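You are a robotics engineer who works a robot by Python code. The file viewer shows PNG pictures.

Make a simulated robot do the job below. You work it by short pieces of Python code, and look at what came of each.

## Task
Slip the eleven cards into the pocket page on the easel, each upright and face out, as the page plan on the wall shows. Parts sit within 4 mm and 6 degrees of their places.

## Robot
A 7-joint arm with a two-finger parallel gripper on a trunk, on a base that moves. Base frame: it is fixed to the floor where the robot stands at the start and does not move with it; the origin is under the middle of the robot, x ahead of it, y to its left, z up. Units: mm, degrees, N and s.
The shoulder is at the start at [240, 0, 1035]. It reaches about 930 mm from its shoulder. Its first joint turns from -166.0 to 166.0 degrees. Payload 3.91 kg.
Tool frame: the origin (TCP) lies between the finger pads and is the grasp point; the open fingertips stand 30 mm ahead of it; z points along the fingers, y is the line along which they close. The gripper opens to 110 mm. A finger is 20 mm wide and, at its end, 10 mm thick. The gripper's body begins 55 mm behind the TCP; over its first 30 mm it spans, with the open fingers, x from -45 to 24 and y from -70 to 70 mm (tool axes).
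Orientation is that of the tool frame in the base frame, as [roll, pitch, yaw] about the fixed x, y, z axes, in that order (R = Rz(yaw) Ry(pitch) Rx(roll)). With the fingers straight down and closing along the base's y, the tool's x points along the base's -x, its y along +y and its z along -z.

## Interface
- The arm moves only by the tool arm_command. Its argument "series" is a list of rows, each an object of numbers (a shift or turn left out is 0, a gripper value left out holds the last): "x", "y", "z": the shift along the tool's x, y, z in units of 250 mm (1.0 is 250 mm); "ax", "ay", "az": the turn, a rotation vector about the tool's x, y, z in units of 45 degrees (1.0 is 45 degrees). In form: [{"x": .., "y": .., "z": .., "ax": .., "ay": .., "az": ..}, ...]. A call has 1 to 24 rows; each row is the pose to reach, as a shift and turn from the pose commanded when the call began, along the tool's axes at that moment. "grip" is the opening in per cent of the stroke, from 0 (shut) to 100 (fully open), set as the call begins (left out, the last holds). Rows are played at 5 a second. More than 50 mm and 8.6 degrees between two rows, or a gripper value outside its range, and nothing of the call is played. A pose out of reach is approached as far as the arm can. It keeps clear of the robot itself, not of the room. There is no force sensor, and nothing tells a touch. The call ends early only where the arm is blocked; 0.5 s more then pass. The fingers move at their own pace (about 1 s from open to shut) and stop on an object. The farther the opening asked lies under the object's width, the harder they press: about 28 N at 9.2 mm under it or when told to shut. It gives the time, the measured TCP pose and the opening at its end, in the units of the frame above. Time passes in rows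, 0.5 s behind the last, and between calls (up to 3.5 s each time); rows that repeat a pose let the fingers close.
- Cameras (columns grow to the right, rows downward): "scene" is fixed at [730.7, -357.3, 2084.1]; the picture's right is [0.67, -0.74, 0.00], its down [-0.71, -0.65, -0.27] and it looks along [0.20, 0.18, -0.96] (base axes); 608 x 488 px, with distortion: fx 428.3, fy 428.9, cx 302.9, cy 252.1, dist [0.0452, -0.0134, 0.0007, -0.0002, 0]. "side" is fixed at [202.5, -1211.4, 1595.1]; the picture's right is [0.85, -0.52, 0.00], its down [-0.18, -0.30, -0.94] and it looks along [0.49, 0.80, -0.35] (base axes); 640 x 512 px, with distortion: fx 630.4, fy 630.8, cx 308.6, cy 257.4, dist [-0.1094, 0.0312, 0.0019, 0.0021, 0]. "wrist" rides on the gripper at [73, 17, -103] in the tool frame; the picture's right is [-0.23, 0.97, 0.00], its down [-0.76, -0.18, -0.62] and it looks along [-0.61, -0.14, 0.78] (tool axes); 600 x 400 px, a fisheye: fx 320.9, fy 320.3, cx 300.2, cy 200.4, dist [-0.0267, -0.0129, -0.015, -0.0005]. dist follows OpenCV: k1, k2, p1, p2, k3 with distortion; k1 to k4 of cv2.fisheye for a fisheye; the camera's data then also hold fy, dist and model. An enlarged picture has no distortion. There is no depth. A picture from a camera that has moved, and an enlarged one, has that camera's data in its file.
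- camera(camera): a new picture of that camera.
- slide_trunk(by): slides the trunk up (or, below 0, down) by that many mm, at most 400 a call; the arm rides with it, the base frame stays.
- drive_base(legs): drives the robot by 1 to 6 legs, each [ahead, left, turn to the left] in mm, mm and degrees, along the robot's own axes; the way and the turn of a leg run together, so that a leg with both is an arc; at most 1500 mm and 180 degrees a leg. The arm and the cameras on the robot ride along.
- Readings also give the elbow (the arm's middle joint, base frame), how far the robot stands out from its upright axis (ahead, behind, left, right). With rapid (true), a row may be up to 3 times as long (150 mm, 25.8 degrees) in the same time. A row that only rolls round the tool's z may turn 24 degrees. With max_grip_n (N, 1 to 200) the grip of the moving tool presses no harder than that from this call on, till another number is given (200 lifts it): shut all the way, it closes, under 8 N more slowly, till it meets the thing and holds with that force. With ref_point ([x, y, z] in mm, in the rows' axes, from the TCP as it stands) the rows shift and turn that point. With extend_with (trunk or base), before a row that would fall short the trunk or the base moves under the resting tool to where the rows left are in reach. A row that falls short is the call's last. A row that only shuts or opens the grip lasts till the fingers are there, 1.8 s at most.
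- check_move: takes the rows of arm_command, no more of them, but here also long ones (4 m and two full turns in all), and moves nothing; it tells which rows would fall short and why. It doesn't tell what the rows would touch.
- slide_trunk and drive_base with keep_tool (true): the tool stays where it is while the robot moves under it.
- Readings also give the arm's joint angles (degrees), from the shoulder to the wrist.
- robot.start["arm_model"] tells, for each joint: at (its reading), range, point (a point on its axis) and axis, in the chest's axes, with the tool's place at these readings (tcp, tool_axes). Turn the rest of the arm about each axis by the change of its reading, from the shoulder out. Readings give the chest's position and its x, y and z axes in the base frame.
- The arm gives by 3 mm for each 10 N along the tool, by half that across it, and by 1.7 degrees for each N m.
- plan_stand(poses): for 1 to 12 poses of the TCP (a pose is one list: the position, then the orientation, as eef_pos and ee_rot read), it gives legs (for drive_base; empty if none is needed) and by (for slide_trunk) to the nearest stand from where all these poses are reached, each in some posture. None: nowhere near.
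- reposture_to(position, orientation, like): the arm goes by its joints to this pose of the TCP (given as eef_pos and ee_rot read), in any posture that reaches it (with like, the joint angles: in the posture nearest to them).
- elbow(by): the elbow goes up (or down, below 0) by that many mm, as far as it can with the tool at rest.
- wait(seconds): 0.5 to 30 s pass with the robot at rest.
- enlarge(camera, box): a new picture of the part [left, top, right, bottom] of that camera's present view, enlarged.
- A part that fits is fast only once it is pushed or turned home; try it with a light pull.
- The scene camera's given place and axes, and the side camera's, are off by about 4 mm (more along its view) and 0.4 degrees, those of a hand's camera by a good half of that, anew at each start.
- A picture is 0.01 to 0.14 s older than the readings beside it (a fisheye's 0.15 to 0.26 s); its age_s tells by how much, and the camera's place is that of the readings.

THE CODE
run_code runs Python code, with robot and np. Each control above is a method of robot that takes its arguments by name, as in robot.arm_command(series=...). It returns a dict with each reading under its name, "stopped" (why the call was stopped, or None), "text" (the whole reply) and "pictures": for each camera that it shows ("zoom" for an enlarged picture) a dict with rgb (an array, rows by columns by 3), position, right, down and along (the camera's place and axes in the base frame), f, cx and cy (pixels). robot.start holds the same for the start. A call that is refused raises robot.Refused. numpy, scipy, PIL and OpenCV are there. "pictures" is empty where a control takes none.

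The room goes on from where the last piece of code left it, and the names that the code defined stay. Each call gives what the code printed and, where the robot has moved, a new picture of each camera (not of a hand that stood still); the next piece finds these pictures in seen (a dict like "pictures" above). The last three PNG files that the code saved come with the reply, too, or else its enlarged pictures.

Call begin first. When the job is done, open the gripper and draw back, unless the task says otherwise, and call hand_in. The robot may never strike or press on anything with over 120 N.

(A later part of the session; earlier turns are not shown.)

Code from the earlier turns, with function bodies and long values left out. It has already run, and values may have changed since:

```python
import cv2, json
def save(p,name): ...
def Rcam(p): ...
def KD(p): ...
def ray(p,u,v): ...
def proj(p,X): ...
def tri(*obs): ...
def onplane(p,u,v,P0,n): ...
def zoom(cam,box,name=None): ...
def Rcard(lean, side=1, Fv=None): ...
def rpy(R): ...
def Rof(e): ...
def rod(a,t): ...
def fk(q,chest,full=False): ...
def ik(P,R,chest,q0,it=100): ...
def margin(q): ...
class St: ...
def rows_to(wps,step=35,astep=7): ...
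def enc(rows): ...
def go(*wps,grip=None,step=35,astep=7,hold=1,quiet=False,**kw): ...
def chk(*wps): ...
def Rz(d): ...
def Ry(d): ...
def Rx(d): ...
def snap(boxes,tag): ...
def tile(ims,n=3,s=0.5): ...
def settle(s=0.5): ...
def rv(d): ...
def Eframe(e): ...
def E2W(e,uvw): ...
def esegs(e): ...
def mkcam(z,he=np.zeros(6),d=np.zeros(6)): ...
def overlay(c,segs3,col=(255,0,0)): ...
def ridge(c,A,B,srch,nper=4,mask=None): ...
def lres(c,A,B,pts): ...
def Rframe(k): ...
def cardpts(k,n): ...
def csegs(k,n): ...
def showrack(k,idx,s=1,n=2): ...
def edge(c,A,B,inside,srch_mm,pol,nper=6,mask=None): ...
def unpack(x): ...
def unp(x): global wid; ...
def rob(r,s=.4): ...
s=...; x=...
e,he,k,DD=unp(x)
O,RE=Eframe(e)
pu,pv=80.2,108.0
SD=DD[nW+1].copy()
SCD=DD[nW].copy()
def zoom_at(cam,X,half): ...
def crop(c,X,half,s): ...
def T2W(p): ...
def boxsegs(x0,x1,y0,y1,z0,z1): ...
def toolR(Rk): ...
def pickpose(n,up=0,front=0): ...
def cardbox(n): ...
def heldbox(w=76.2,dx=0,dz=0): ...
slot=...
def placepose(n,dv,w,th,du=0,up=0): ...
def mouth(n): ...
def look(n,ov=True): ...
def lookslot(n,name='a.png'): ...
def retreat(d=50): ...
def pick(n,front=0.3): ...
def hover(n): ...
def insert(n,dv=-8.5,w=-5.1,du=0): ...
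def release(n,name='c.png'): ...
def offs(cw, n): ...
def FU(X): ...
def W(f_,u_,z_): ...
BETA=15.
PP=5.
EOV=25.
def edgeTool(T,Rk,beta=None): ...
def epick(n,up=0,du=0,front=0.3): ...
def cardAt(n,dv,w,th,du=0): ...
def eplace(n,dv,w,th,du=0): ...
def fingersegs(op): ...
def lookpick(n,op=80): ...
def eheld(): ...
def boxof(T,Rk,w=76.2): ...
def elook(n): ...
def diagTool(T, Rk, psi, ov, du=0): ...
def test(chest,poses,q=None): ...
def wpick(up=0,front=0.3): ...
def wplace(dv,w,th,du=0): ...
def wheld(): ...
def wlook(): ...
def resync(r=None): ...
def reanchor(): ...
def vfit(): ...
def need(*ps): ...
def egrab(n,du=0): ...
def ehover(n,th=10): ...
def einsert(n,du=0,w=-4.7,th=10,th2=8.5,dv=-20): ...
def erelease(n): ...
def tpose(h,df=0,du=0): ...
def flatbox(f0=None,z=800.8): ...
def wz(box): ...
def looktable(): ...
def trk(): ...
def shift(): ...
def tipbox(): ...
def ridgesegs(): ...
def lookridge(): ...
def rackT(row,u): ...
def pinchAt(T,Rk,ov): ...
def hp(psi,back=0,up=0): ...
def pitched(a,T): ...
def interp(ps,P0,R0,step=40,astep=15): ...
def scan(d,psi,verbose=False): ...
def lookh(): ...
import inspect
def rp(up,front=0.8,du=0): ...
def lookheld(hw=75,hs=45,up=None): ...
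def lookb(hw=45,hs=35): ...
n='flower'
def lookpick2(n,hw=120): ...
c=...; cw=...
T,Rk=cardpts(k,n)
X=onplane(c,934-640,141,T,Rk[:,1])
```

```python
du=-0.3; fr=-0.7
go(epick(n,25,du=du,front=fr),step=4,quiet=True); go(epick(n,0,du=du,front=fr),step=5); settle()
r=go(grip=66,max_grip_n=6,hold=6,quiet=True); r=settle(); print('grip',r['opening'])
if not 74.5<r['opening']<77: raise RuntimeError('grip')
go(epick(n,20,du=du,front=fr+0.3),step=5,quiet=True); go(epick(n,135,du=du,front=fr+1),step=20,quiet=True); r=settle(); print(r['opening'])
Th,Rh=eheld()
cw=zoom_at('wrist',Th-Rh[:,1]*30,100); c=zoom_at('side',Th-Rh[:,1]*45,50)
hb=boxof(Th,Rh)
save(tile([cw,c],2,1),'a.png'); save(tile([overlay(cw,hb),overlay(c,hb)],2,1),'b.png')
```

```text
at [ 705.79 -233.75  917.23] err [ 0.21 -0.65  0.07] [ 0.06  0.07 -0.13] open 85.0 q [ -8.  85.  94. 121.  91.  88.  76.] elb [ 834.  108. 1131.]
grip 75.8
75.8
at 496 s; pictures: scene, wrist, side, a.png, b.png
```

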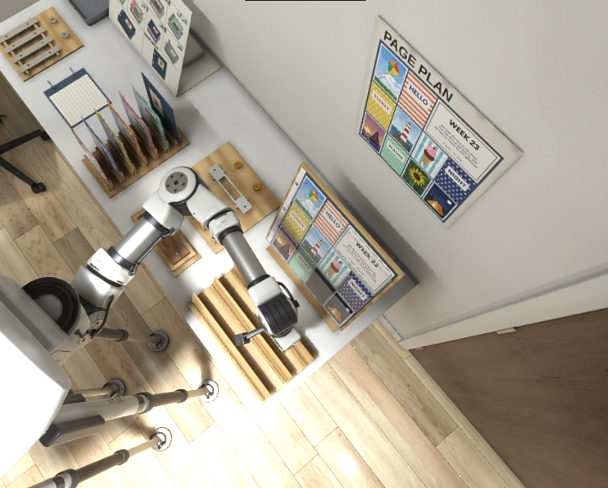

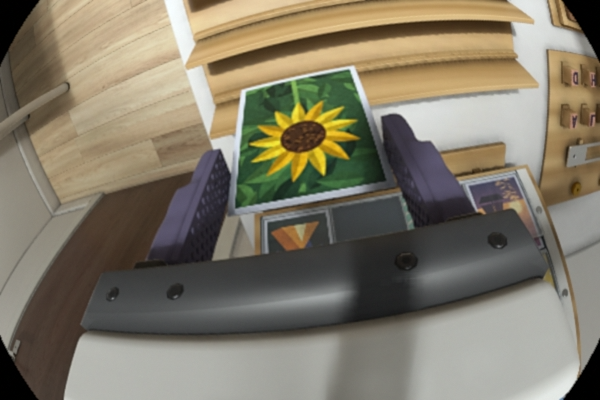

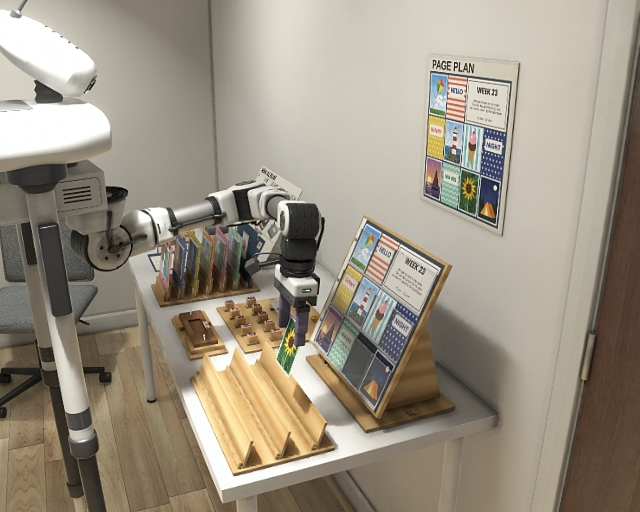

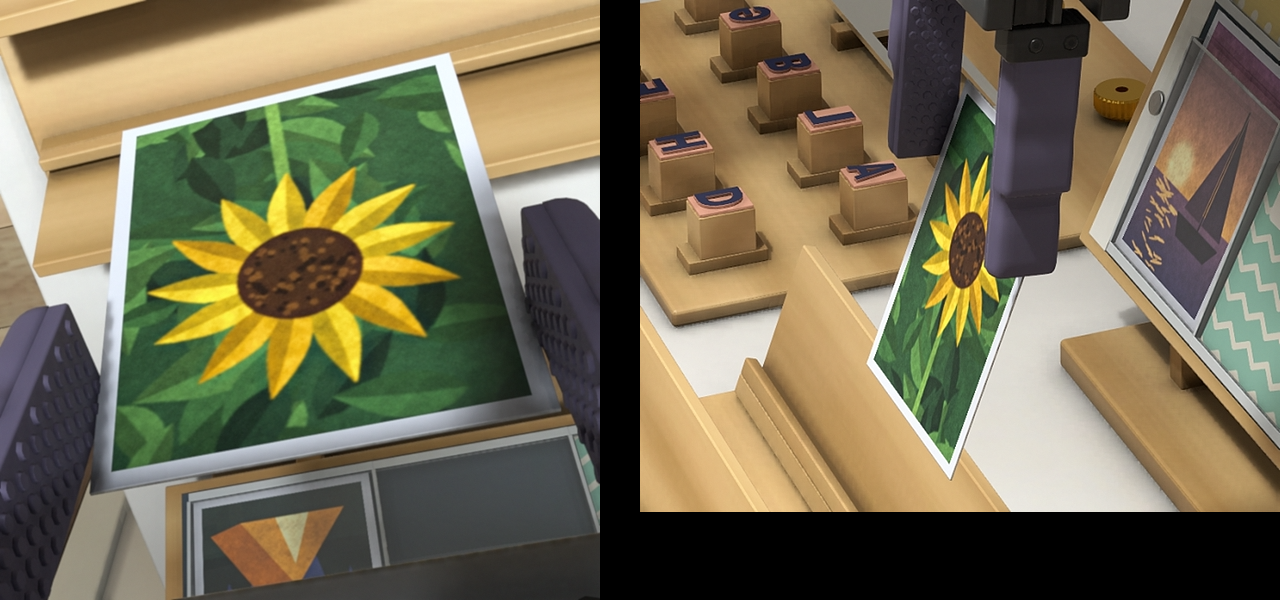

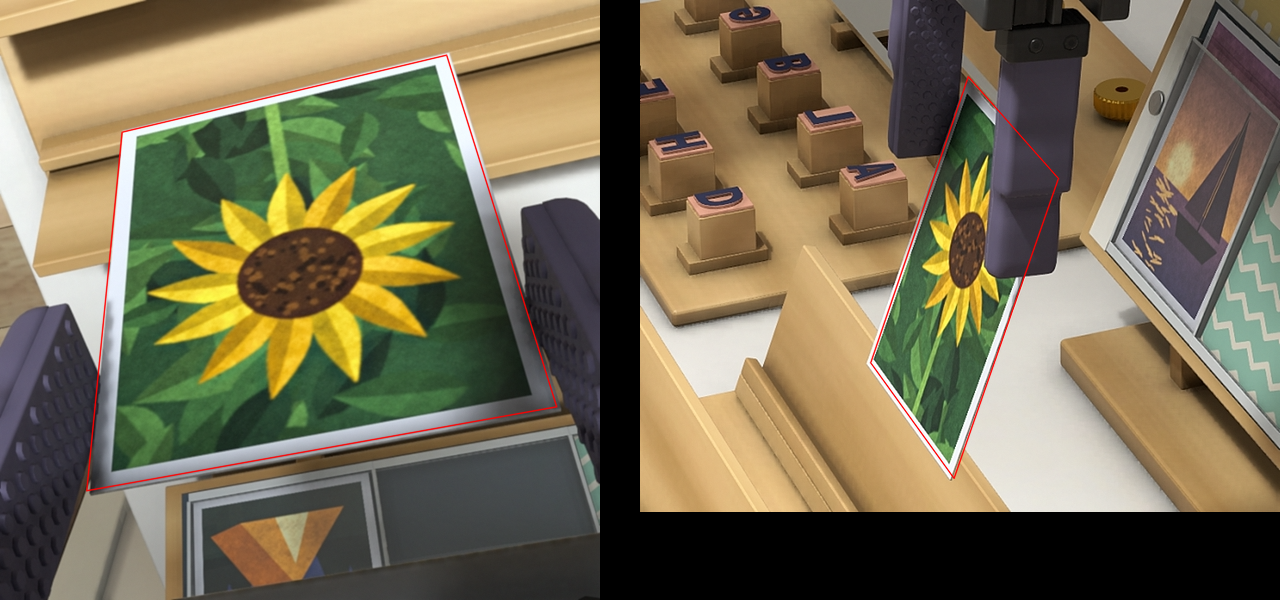

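```python
print(slot[n]); cw,c=ehover(n)
```

```text
(2, 0.5)
Traceback (most recent call last):
  File "code108", line 1, in <module>
    print(slot[n]); cw,c=ehover(n)
                         ~~~~~~^^^
  File "code61", line 12, in ehover
    need(eplace(n,20,45,th+2),eplace(n,5,-5,th),eplace(n,-22,-5,8))
         ~~~~~~^^^^^^^^^^^^^^
  File "code42", line 13, in eplace
    def eplace(n,dv,w,th,du=0): return edgeTool(*cardAt(n,dv,w,th,du))
                                                 ~~~~~~^^^^^^^^^^^^^^
  File "code42", line 10, in cardAt
    i,j=slot[n]; B=E2W(e,np.array([j*pu+du,(1-i)*pv+dv,w])); t=np.radians(th)
                       ^
NameError: name 'e' is not defined
at 496 s; pictures: none, as the robot has not moved
```

```python
import linecache
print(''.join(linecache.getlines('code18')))
print(type(x),np.shape(x)); print(type(s), getattr(s,'x',None) if not isinstance(s,np.ndarray) else s)
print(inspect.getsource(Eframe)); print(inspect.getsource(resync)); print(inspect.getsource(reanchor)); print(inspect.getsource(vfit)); print(pu,pv)
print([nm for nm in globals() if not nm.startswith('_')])
```

```text
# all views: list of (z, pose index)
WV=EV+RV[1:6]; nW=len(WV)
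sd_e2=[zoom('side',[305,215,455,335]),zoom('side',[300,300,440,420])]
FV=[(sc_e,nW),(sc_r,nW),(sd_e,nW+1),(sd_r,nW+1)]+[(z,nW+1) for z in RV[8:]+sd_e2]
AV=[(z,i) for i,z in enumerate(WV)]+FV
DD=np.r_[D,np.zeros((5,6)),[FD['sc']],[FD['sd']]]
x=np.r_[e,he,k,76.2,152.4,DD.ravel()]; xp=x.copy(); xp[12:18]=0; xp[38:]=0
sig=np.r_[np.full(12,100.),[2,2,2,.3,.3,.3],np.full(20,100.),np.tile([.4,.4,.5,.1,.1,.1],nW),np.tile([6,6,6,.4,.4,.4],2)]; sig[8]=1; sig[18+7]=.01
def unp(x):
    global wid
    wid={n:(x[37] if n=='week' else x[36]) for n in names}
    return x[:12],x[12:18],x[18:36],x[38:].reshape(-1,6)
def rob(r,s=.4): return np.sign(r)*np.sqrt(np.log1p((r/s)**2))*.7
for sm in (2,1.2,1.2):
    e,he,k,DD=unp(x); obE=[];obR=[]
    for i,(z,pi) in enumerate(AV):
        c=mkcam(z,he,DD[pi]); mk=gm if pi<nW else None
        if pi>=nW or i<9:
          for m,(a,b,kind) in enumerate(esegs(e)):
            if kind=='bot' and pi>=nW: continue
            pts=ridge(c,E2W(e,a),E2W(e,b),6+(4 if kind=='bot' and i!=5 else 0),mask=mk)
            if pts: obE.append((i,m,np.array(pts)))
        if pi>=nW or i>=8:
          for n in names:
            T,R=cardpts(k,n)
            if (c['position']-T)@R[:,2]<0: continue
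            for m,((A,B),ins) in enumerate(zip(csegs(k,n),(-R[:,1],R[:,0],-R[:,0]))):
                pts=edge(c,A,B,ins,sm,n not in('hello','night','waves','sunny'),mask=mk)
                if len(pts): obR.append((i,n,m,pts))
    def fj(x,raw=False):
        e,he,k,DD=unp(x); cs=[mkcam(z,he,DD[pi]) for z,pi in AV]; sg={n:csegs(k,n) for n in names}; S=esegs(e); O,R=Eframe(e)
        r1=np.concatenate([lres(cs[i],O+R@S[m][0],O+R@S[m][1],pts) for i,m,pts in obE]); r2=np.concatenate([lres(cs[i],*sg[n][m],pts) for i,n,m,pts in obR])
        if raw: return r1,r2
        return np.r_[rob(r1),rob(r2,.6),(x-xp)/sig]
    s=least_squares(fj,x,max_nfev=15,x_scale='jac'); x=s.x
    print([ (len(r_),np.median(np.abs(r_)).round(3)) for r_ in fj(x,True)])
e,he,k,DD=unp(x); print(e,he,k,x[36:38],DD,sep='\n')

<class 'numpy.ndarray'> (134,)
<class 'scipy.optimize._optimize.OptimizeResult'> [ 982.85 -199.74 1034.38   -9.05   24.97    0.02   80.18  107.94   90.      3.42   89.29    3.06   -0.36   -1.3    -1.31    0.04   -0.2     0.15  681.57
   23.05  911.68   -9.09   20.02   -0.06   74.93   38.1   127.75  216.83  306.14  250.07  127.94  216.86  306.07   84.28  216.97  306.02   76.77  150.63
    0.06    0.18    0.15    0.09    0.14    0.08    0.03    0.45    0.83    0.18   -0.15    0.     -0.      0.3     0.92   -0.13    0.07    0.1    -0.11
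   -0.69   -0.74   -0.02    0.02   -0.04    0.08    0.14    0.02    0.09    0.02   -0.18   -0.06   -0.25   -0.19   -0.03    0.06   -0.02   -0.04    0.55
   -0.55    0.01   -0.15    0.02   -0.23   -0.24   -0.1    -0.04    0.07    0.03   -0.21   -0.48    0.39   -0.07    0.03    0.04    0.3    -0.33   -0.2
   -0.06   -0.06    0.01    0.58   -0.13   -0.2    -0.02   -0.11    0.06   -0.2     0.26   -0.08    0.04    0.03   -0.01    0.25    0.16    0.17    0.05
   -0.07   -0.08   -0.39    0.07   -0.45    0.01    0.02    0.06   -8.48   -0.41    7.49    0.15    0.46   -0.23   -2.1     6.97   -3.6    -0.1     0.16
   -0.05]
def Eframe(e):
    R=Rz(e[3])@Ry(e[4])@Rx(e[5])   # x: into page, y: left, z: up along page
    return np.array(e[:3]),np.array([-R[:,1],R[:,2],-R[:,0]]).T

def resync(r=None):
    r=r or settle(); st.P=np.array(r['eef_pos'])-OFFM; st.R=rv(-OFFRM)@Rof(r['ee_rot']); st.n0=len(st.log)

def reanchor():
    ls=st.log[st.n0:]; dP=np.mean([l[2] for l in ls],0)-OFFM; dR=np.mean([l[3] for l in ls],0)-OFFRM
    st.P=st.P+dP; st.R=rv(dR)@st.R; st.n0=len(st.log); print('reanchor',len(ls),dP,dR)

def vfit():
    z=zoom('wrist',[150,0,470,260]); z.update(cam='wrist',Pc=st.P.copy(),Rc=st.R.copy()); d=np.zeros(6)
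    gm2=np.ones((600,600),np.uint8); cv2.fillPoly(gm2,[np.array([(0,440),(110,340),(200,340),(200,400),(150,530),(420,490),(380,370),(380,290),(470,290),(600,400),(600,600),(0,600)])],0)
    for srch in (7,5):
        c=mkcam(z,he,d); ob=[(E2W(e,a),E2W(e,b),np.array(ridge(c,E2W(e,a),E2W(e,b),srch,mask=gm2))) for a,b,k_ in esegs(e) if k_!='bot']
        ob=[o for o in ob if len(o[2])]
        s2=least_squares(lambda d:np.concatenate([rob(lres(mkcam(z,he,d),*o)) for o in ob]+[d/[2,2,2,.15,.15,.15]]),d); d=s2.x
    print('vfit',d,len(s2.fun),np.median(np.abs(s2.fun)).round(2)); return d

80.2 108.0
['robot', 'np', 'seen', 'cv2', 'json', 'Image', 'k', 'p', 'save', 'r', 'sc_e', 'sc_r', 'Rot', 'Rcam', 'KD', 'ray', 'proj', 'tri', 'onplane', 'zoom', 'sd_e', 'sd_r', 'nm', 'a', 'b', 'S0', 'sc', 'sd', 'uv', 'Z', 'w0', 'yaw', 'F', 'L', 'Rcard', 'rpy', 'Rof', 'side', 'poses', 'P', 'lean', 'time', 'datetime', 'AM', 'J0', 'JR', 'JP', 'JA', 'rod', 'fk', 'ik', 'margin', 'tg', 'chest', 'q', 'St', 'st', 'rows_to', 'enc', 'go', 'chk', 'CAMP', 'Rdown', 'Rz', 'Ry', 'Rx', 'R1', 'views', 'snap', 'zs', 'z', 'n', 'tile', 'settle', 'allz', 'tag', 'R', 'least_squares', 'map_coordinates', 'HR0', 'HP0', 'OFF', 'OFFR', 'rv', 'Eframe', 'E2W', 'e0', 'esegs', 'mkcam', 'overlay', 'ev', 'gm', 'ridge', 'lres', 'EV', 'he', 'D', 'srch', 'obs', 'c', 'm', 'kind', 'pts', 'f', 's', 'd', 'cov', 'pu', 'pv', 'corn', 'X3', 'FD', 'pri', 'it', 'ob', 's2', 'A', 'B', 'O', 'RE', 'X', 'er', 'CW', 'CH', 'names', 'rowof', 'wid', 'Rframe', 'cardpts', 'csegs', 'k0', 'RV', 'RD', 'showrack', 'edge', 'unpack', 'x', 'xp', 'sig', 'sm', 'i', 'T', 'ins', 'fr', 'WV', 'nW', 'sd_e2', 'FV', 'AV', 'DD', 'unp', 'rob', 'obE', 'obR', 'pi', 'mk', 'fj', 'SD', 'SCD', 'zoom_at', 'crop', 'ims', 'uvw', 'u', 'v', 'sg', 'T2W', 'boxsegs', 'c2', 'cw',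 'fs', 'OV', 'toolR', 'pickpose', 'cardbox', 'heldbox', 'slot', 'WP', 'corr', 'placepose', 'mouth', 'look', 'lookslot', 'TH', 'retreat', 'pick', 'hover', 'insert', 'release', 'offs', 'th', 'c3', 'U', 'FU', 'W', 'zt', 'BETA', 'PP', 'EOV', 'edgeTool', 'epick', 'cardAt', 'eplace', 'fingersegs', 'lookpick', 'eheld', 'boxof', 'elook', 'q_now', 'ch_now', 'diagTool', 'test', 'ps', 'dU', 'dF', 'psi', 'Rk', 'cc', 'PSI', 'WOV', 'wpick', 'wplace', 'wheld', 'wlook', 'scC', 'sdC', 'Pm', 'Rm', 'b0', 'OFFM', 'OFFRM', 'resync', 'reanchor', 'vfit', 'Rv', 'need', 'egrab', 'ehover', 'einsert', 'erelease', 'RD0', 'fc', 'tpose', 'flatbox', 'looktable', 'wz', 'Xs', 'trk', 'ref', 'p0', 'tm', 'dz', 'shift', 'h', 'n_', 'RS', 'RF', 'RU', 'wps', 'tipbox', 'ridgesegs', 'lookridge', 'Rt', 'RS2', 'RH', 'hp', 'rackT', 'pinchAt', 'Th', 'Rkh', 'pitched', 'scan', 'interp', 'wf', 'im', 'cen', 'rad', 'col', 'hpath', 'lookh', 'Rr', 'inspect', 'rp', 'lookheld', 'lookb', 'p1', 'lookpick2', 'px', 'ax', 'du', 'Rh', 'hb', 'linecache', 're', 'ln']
at 496 s; pictures: none, as the robot has not moved
```

```python
e=x[:12]; print(e, np.abs(Eframe(e)[1]-RE).max())
assert np.abs(Eframe(e)[1]-RE).max()<1e-6
th=10
need(eplace(n,20,45,th+2),eplace(n,5,-5,th),eplace(n,-22,-5,8))
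go(eplace(n,20,45,th+2),step=20,astep=4,quiet=True); go(eplace(n,8,5,th),step=8); r=settle(); print(r['opening']); cw,c=elook(n)
```

```text
[ 982.85 -199.74 1034.38   -9.05   24.97    0.02   80.18  107.94   90.      3.42   89.29    3.06] 0.0
at [ 944.79 -234.29 1048.53] err [ 0.41  0.09 -1.53] [-0.11  0.05 -0.14] open 75.8 q [ -8.  96.  82.  85.  85.  98. 112.] elb [ 834.  106. 1201.]
75.8
at 500 s; pictures: scene, wrist, side, a.png, b.png
```

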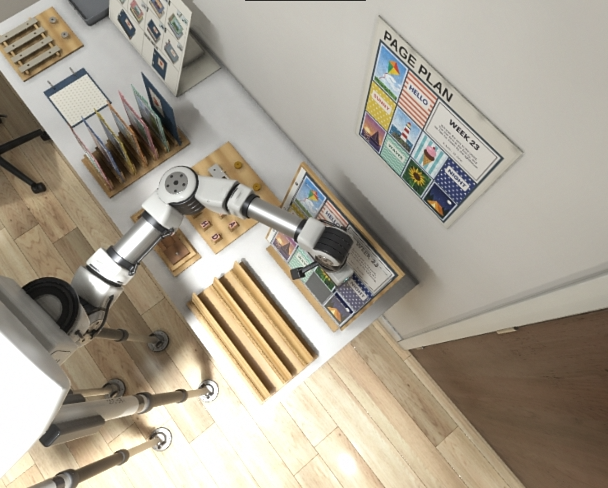

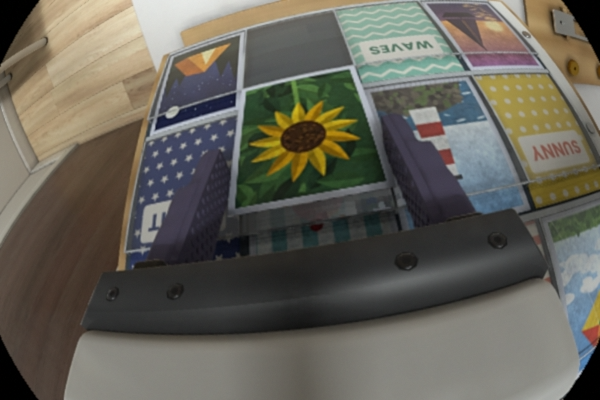

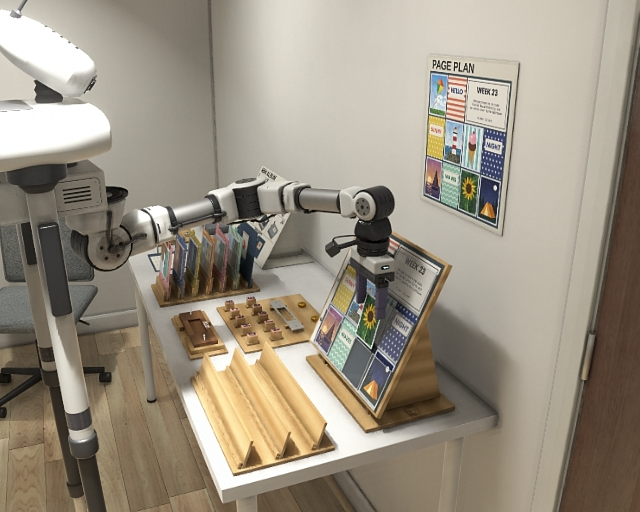

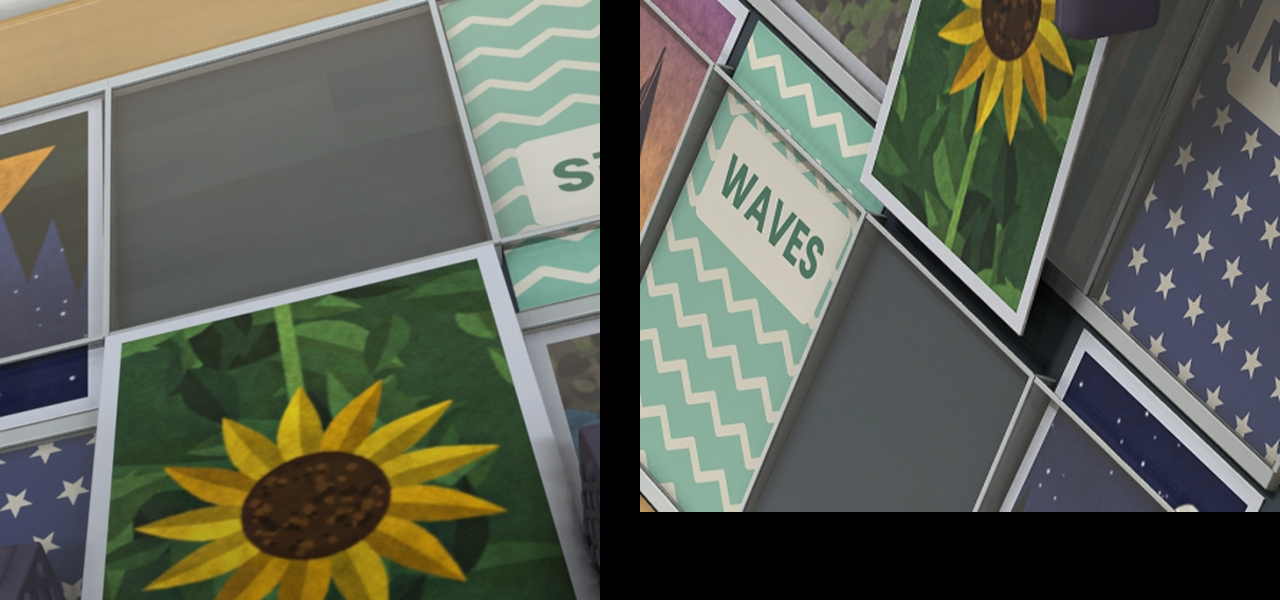

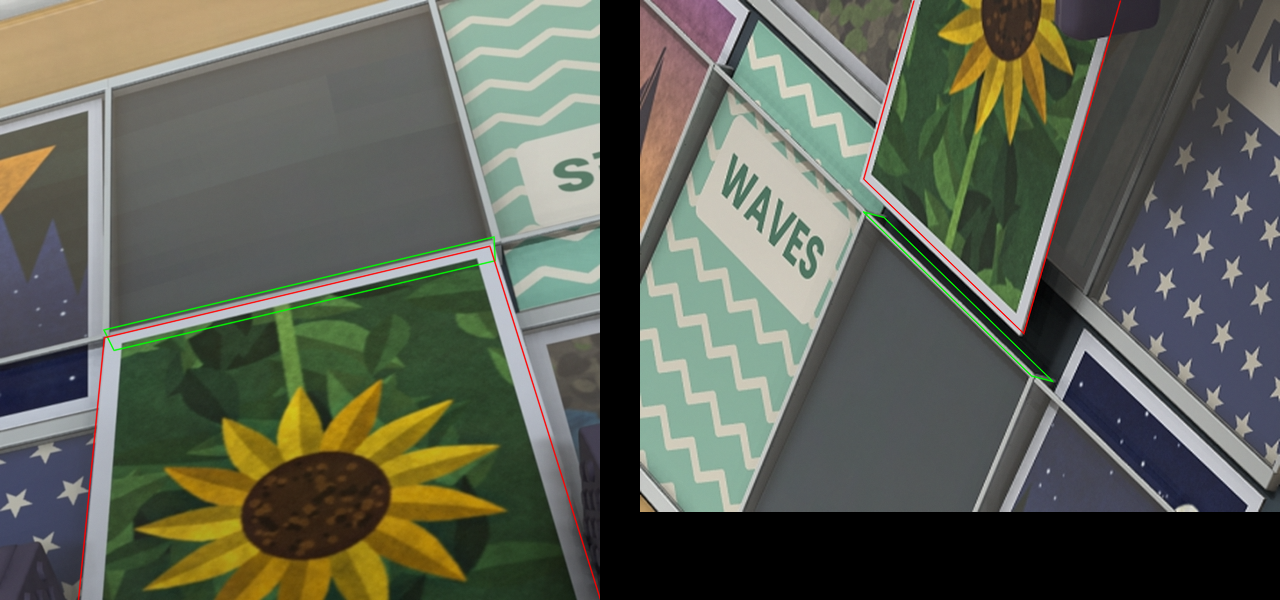

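```python
go(eplace(n,5,-3.5,th),step=2.5); r=settle(); print(r['opening']); cw,c=elook(n)
```

```text
at [ 951.15 -235.3  1042.22] err [ 0.75  0.2  -1.42] [-0.11  0.05 -0.14] open 75.8 q [ -7.  95.  83.  83.  86.  97. 113.] elb [ 834.  107. 1198.]
75.8
at 502 s; pictures: scene, wrist, side, a.png, b.png
```

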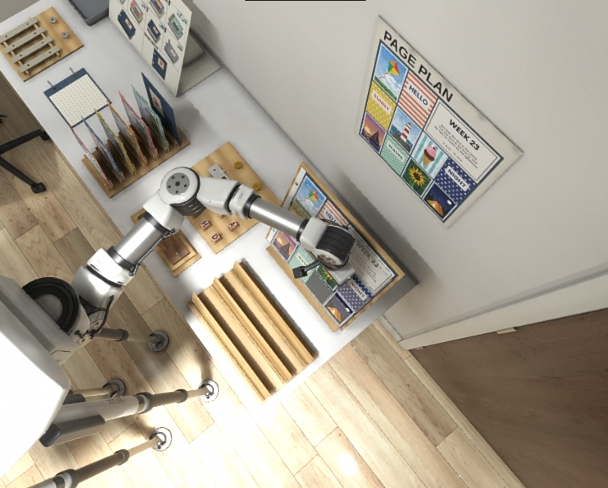

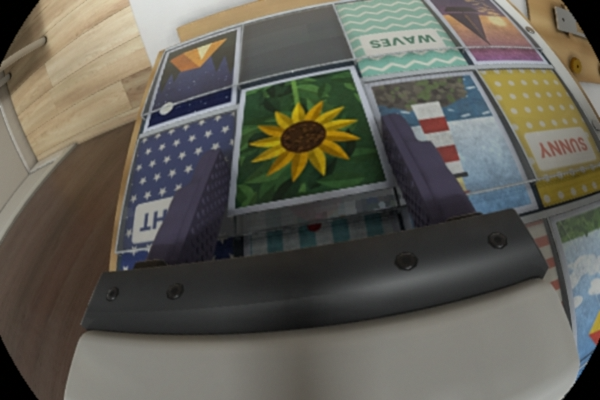

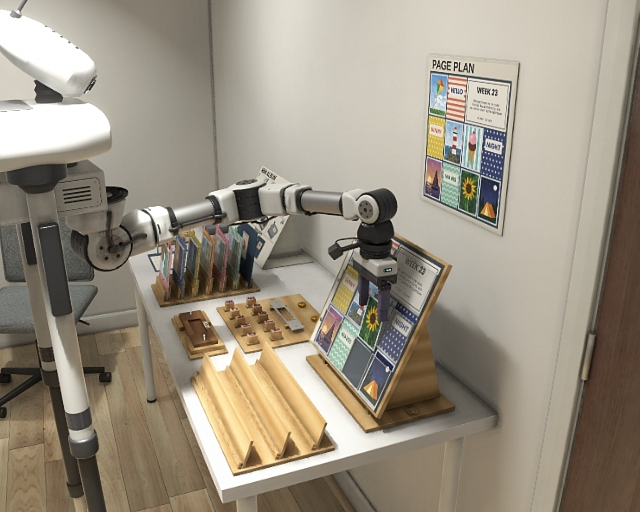

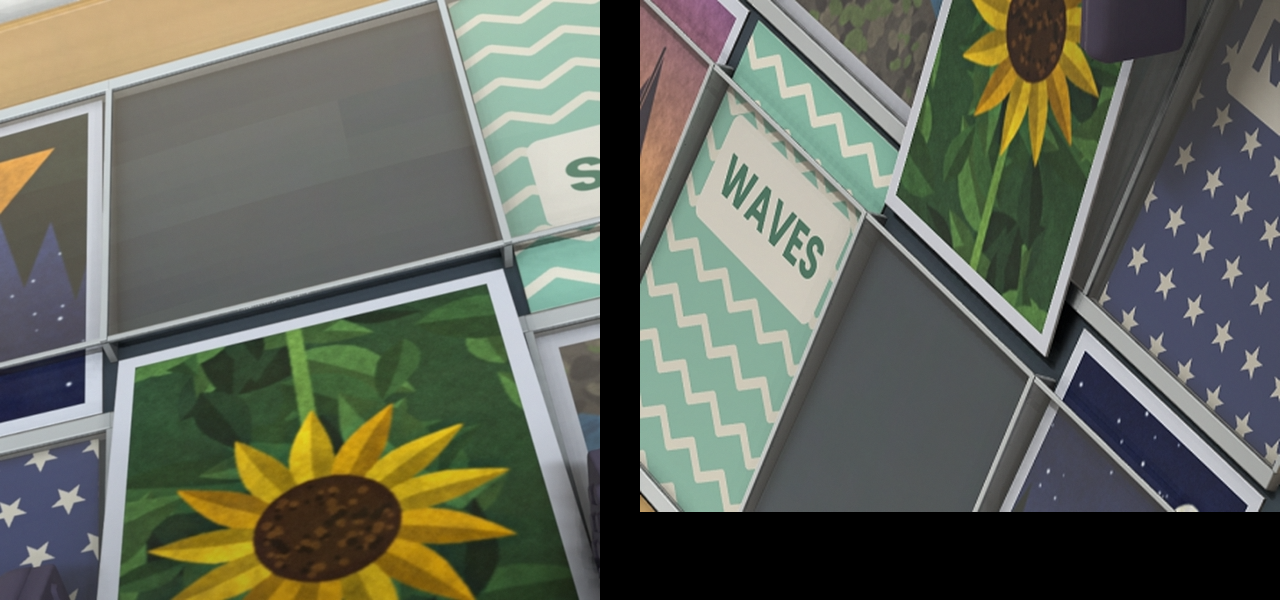

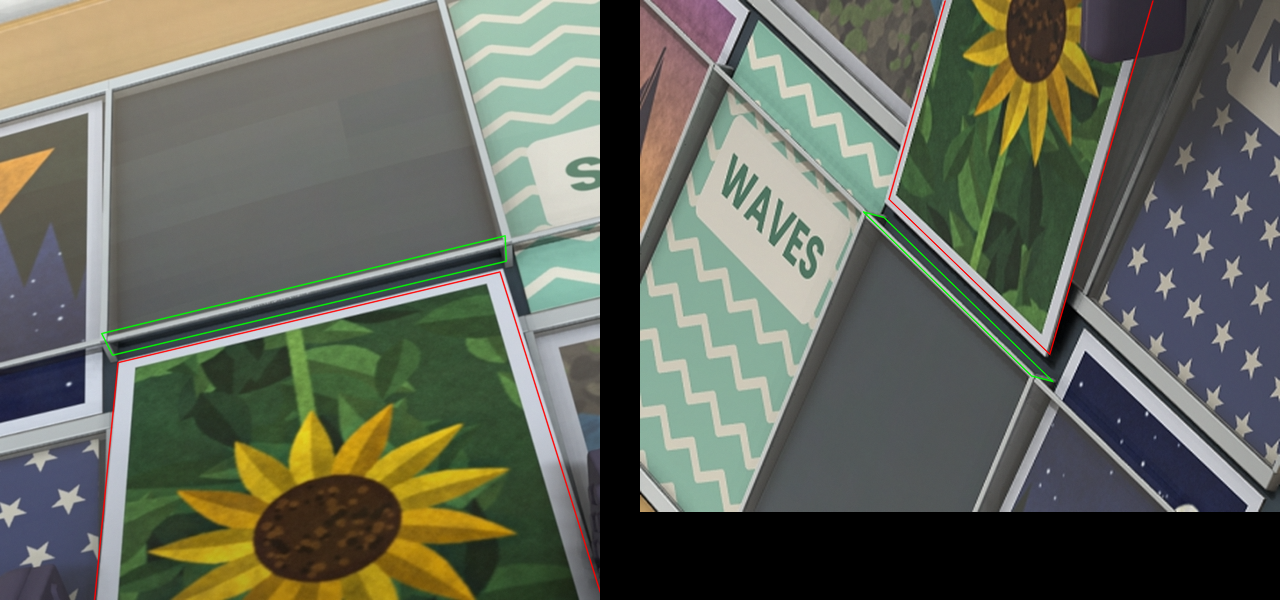

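```python
go(eplace(n,3.5,-5.2,th,-0.3),step=1.5); r=settle(); print(r['opening']); cw,c=elook(n)
```

```text
at [ 952.09 -235.14 1040.14] err [ 0.31 -1.06 -2.34] [-0.11  0.05 -0.14] open 75.8 q [ -7.  95.  83.  83.  86.  97. 113.] elb [ 833.  104. 1198.]
75.8
at 504 s; pictures: scene, wrist, side, a.png, b.png
```

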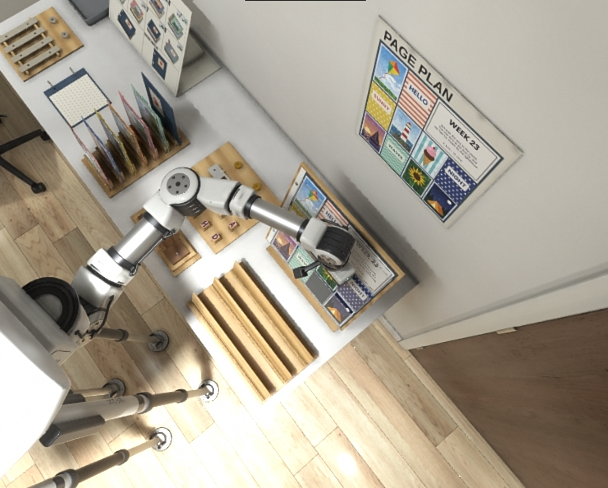

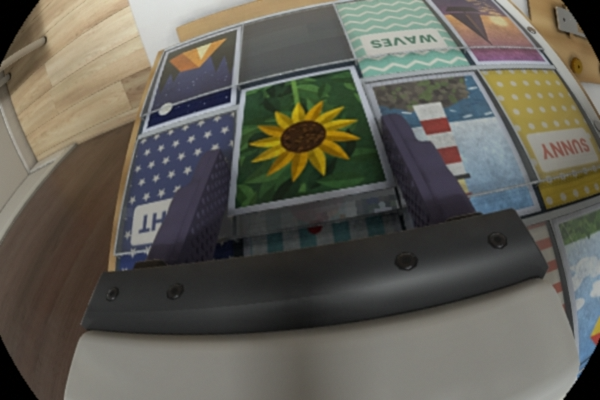

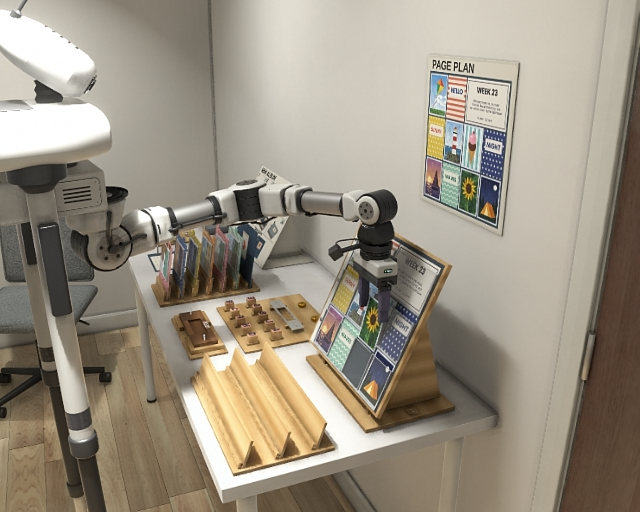

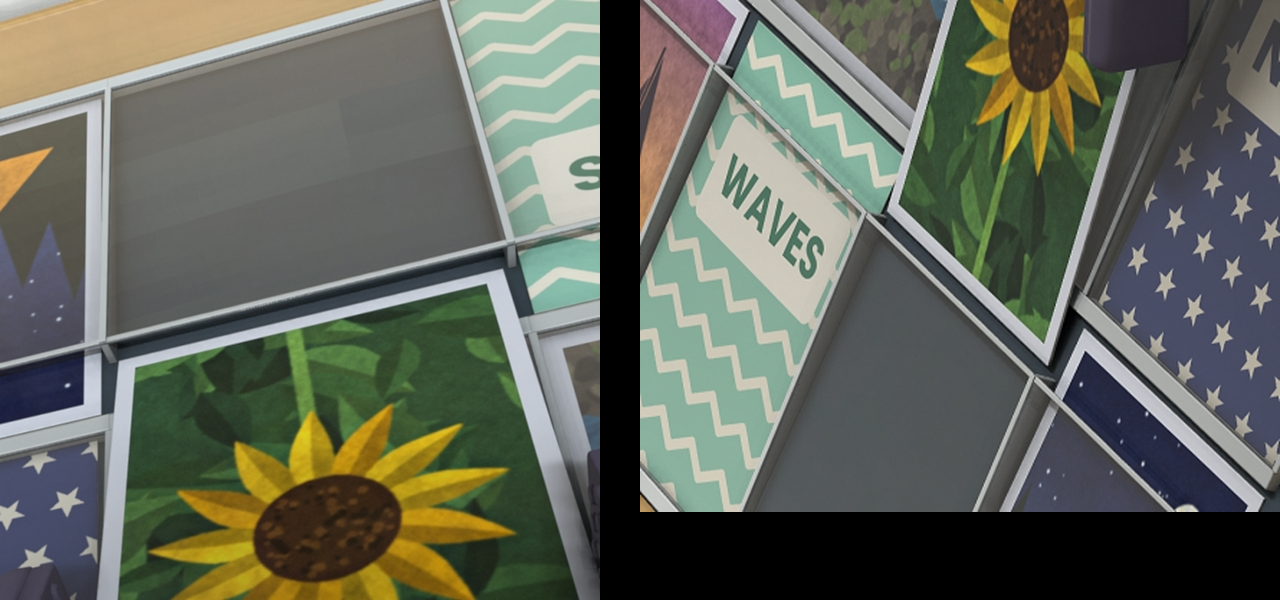

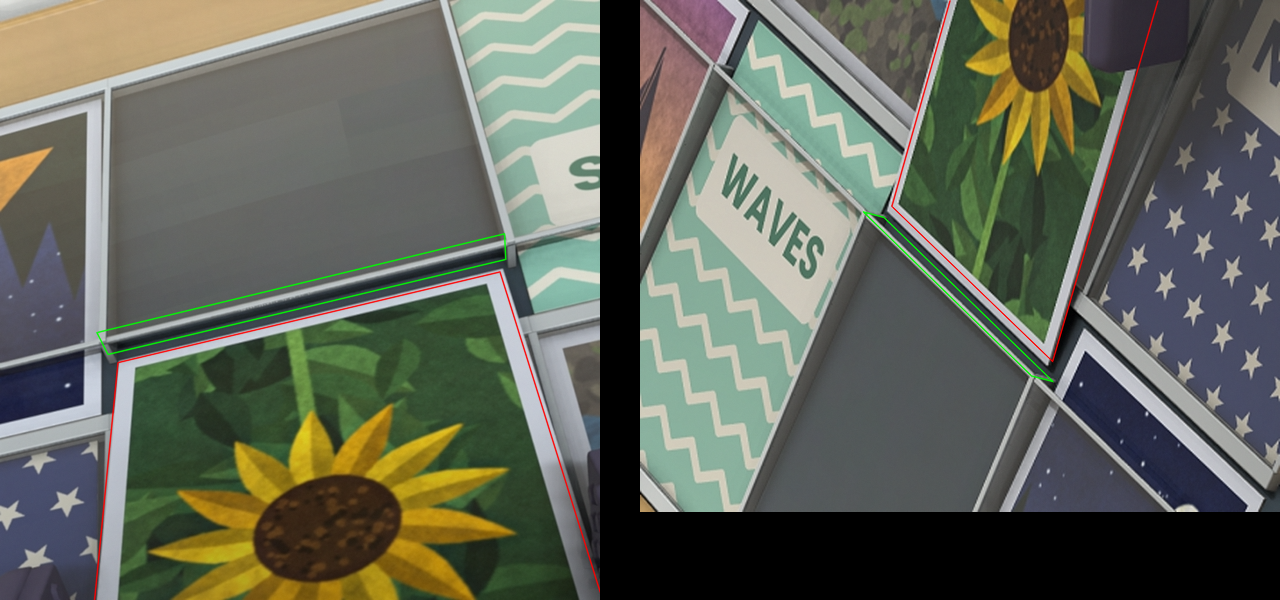

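```python
go(eplace(n,3.5,-5.5,th,-0.85),step=1,quiet=True)
cw,c=einsert(n,du=-0.85,w=-5.6,th2=9,dv=-19)
```

```text
at [ 944.93 -233.44 1019.31] err [ 1.77 -0.66 -0.81] [-0.37 -0.31 -0.14] open 75.8 q [ -8.  93.  84.  85.  86.  96. 112.] elb [ 836.  107. 1185.]
75.8
at 507 s; pictures: scene, wrist, side, a.png, b.png
```

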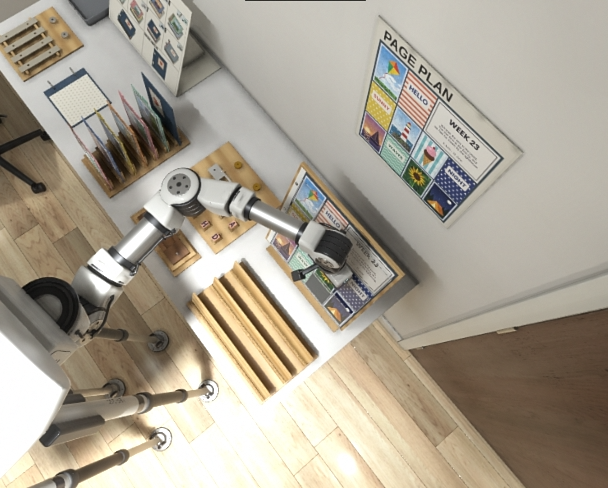

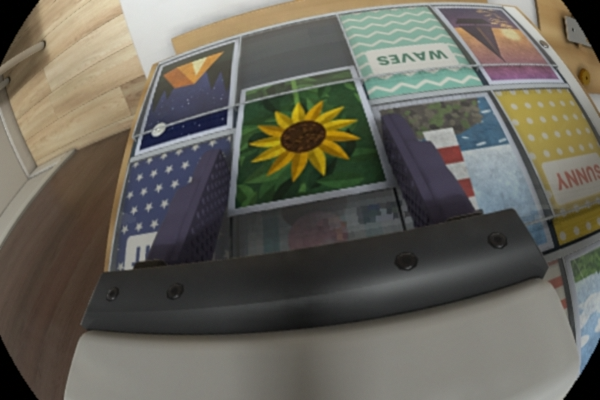

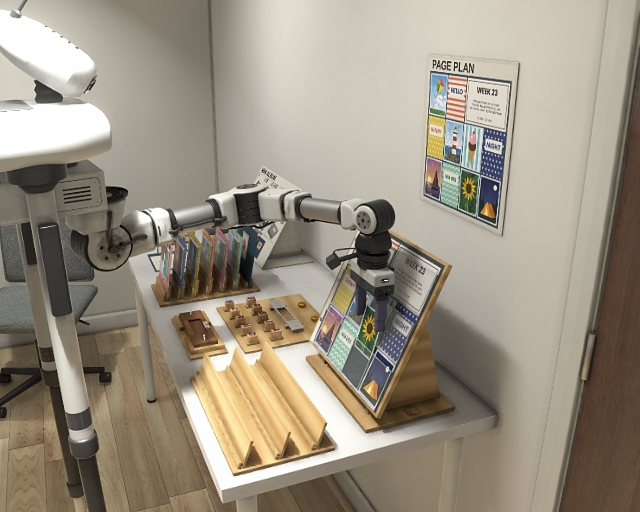

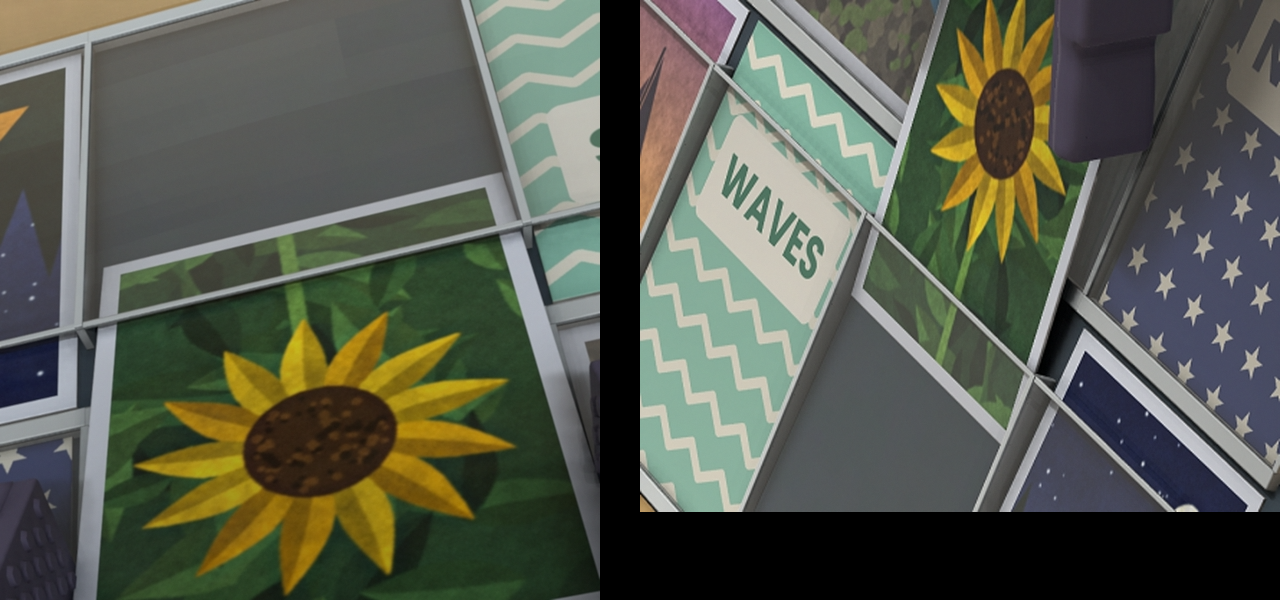

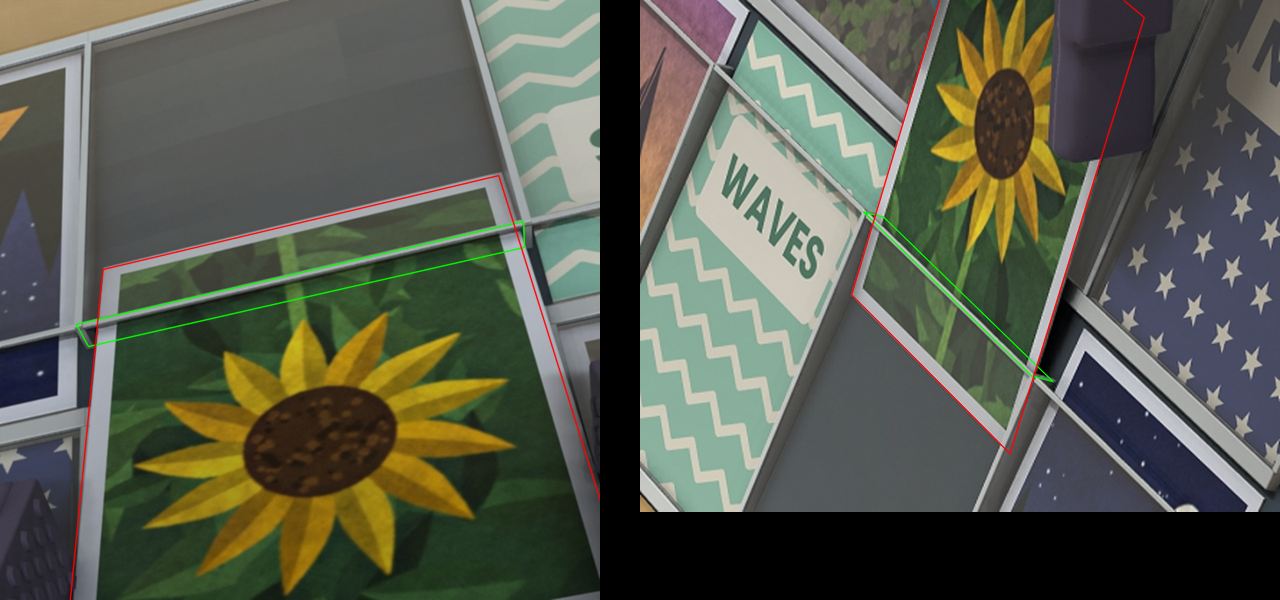

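```python
_=erelease(n)
```

```text
at 510 s; pictures: scene, wrist, side, c.png
```

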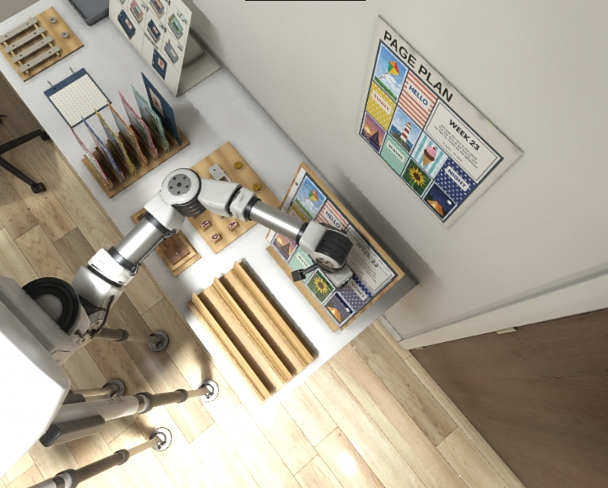

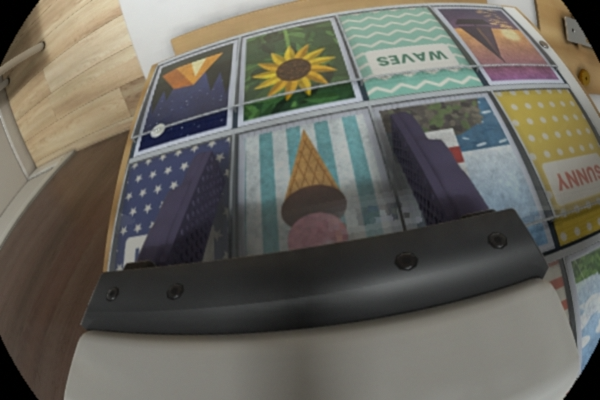

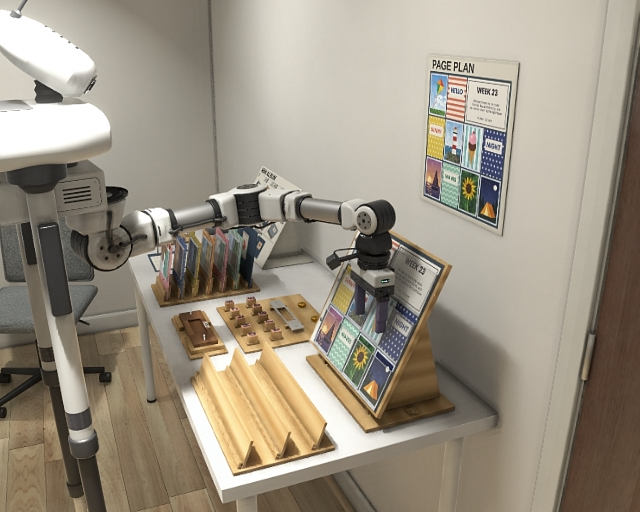

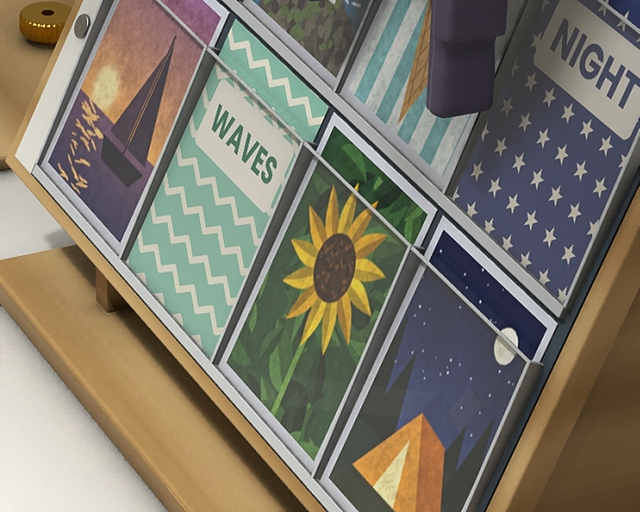

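```python
retreat(70)
pf=(W(700,120,1130),epick(n,130)[1]); need(pf)
go(pf,grip=100,step=25,astep=5); settle(1)
zs_=zoom('side',[300,210,460,430]); zp=zoom('side',[410,45,540,240]); zc=zoom('scene',[255,155,425,340])
def rect(c,sc_=2.5):
    us=np.arange(-185,185,1/sc_); vs=np.arange(150,-215,-1/sc_); UU,VV=np.meshgrid(us,vs)
    O_,R_=Eframe(e); X_=O_+np.c_[UU.ravel(),VV.ravel(),np.full(UU.size,-5.)]@R_.T
    p_=proj(c,X_).astype(np.float32)
    return cv2.remap(c['rgb'],p_[:,0].reshape(UU.shape),p_[:,1].reshape(UU.shape),cv2.INTER_CUBIC)
save(tile([zs_,zp],2,1),'a.png')
save(rect(mkcam(zc,d=SCD)),'b.png'); save(rect(mkcam(zs_,d=SD)),'c.png')
```

```text
at [ 672.37 -228.73 1130.  ] err [ 0.93 -1.87  0.5 ] [-0.13  0.1   0.19] open 109.6 q [ -6. 104.  71. 119.  63.  97.  71.] elb [ 823.   98. 1264.]
at 515 s; pictures: scene, wrist, side, a.png, b.png, c.png
```

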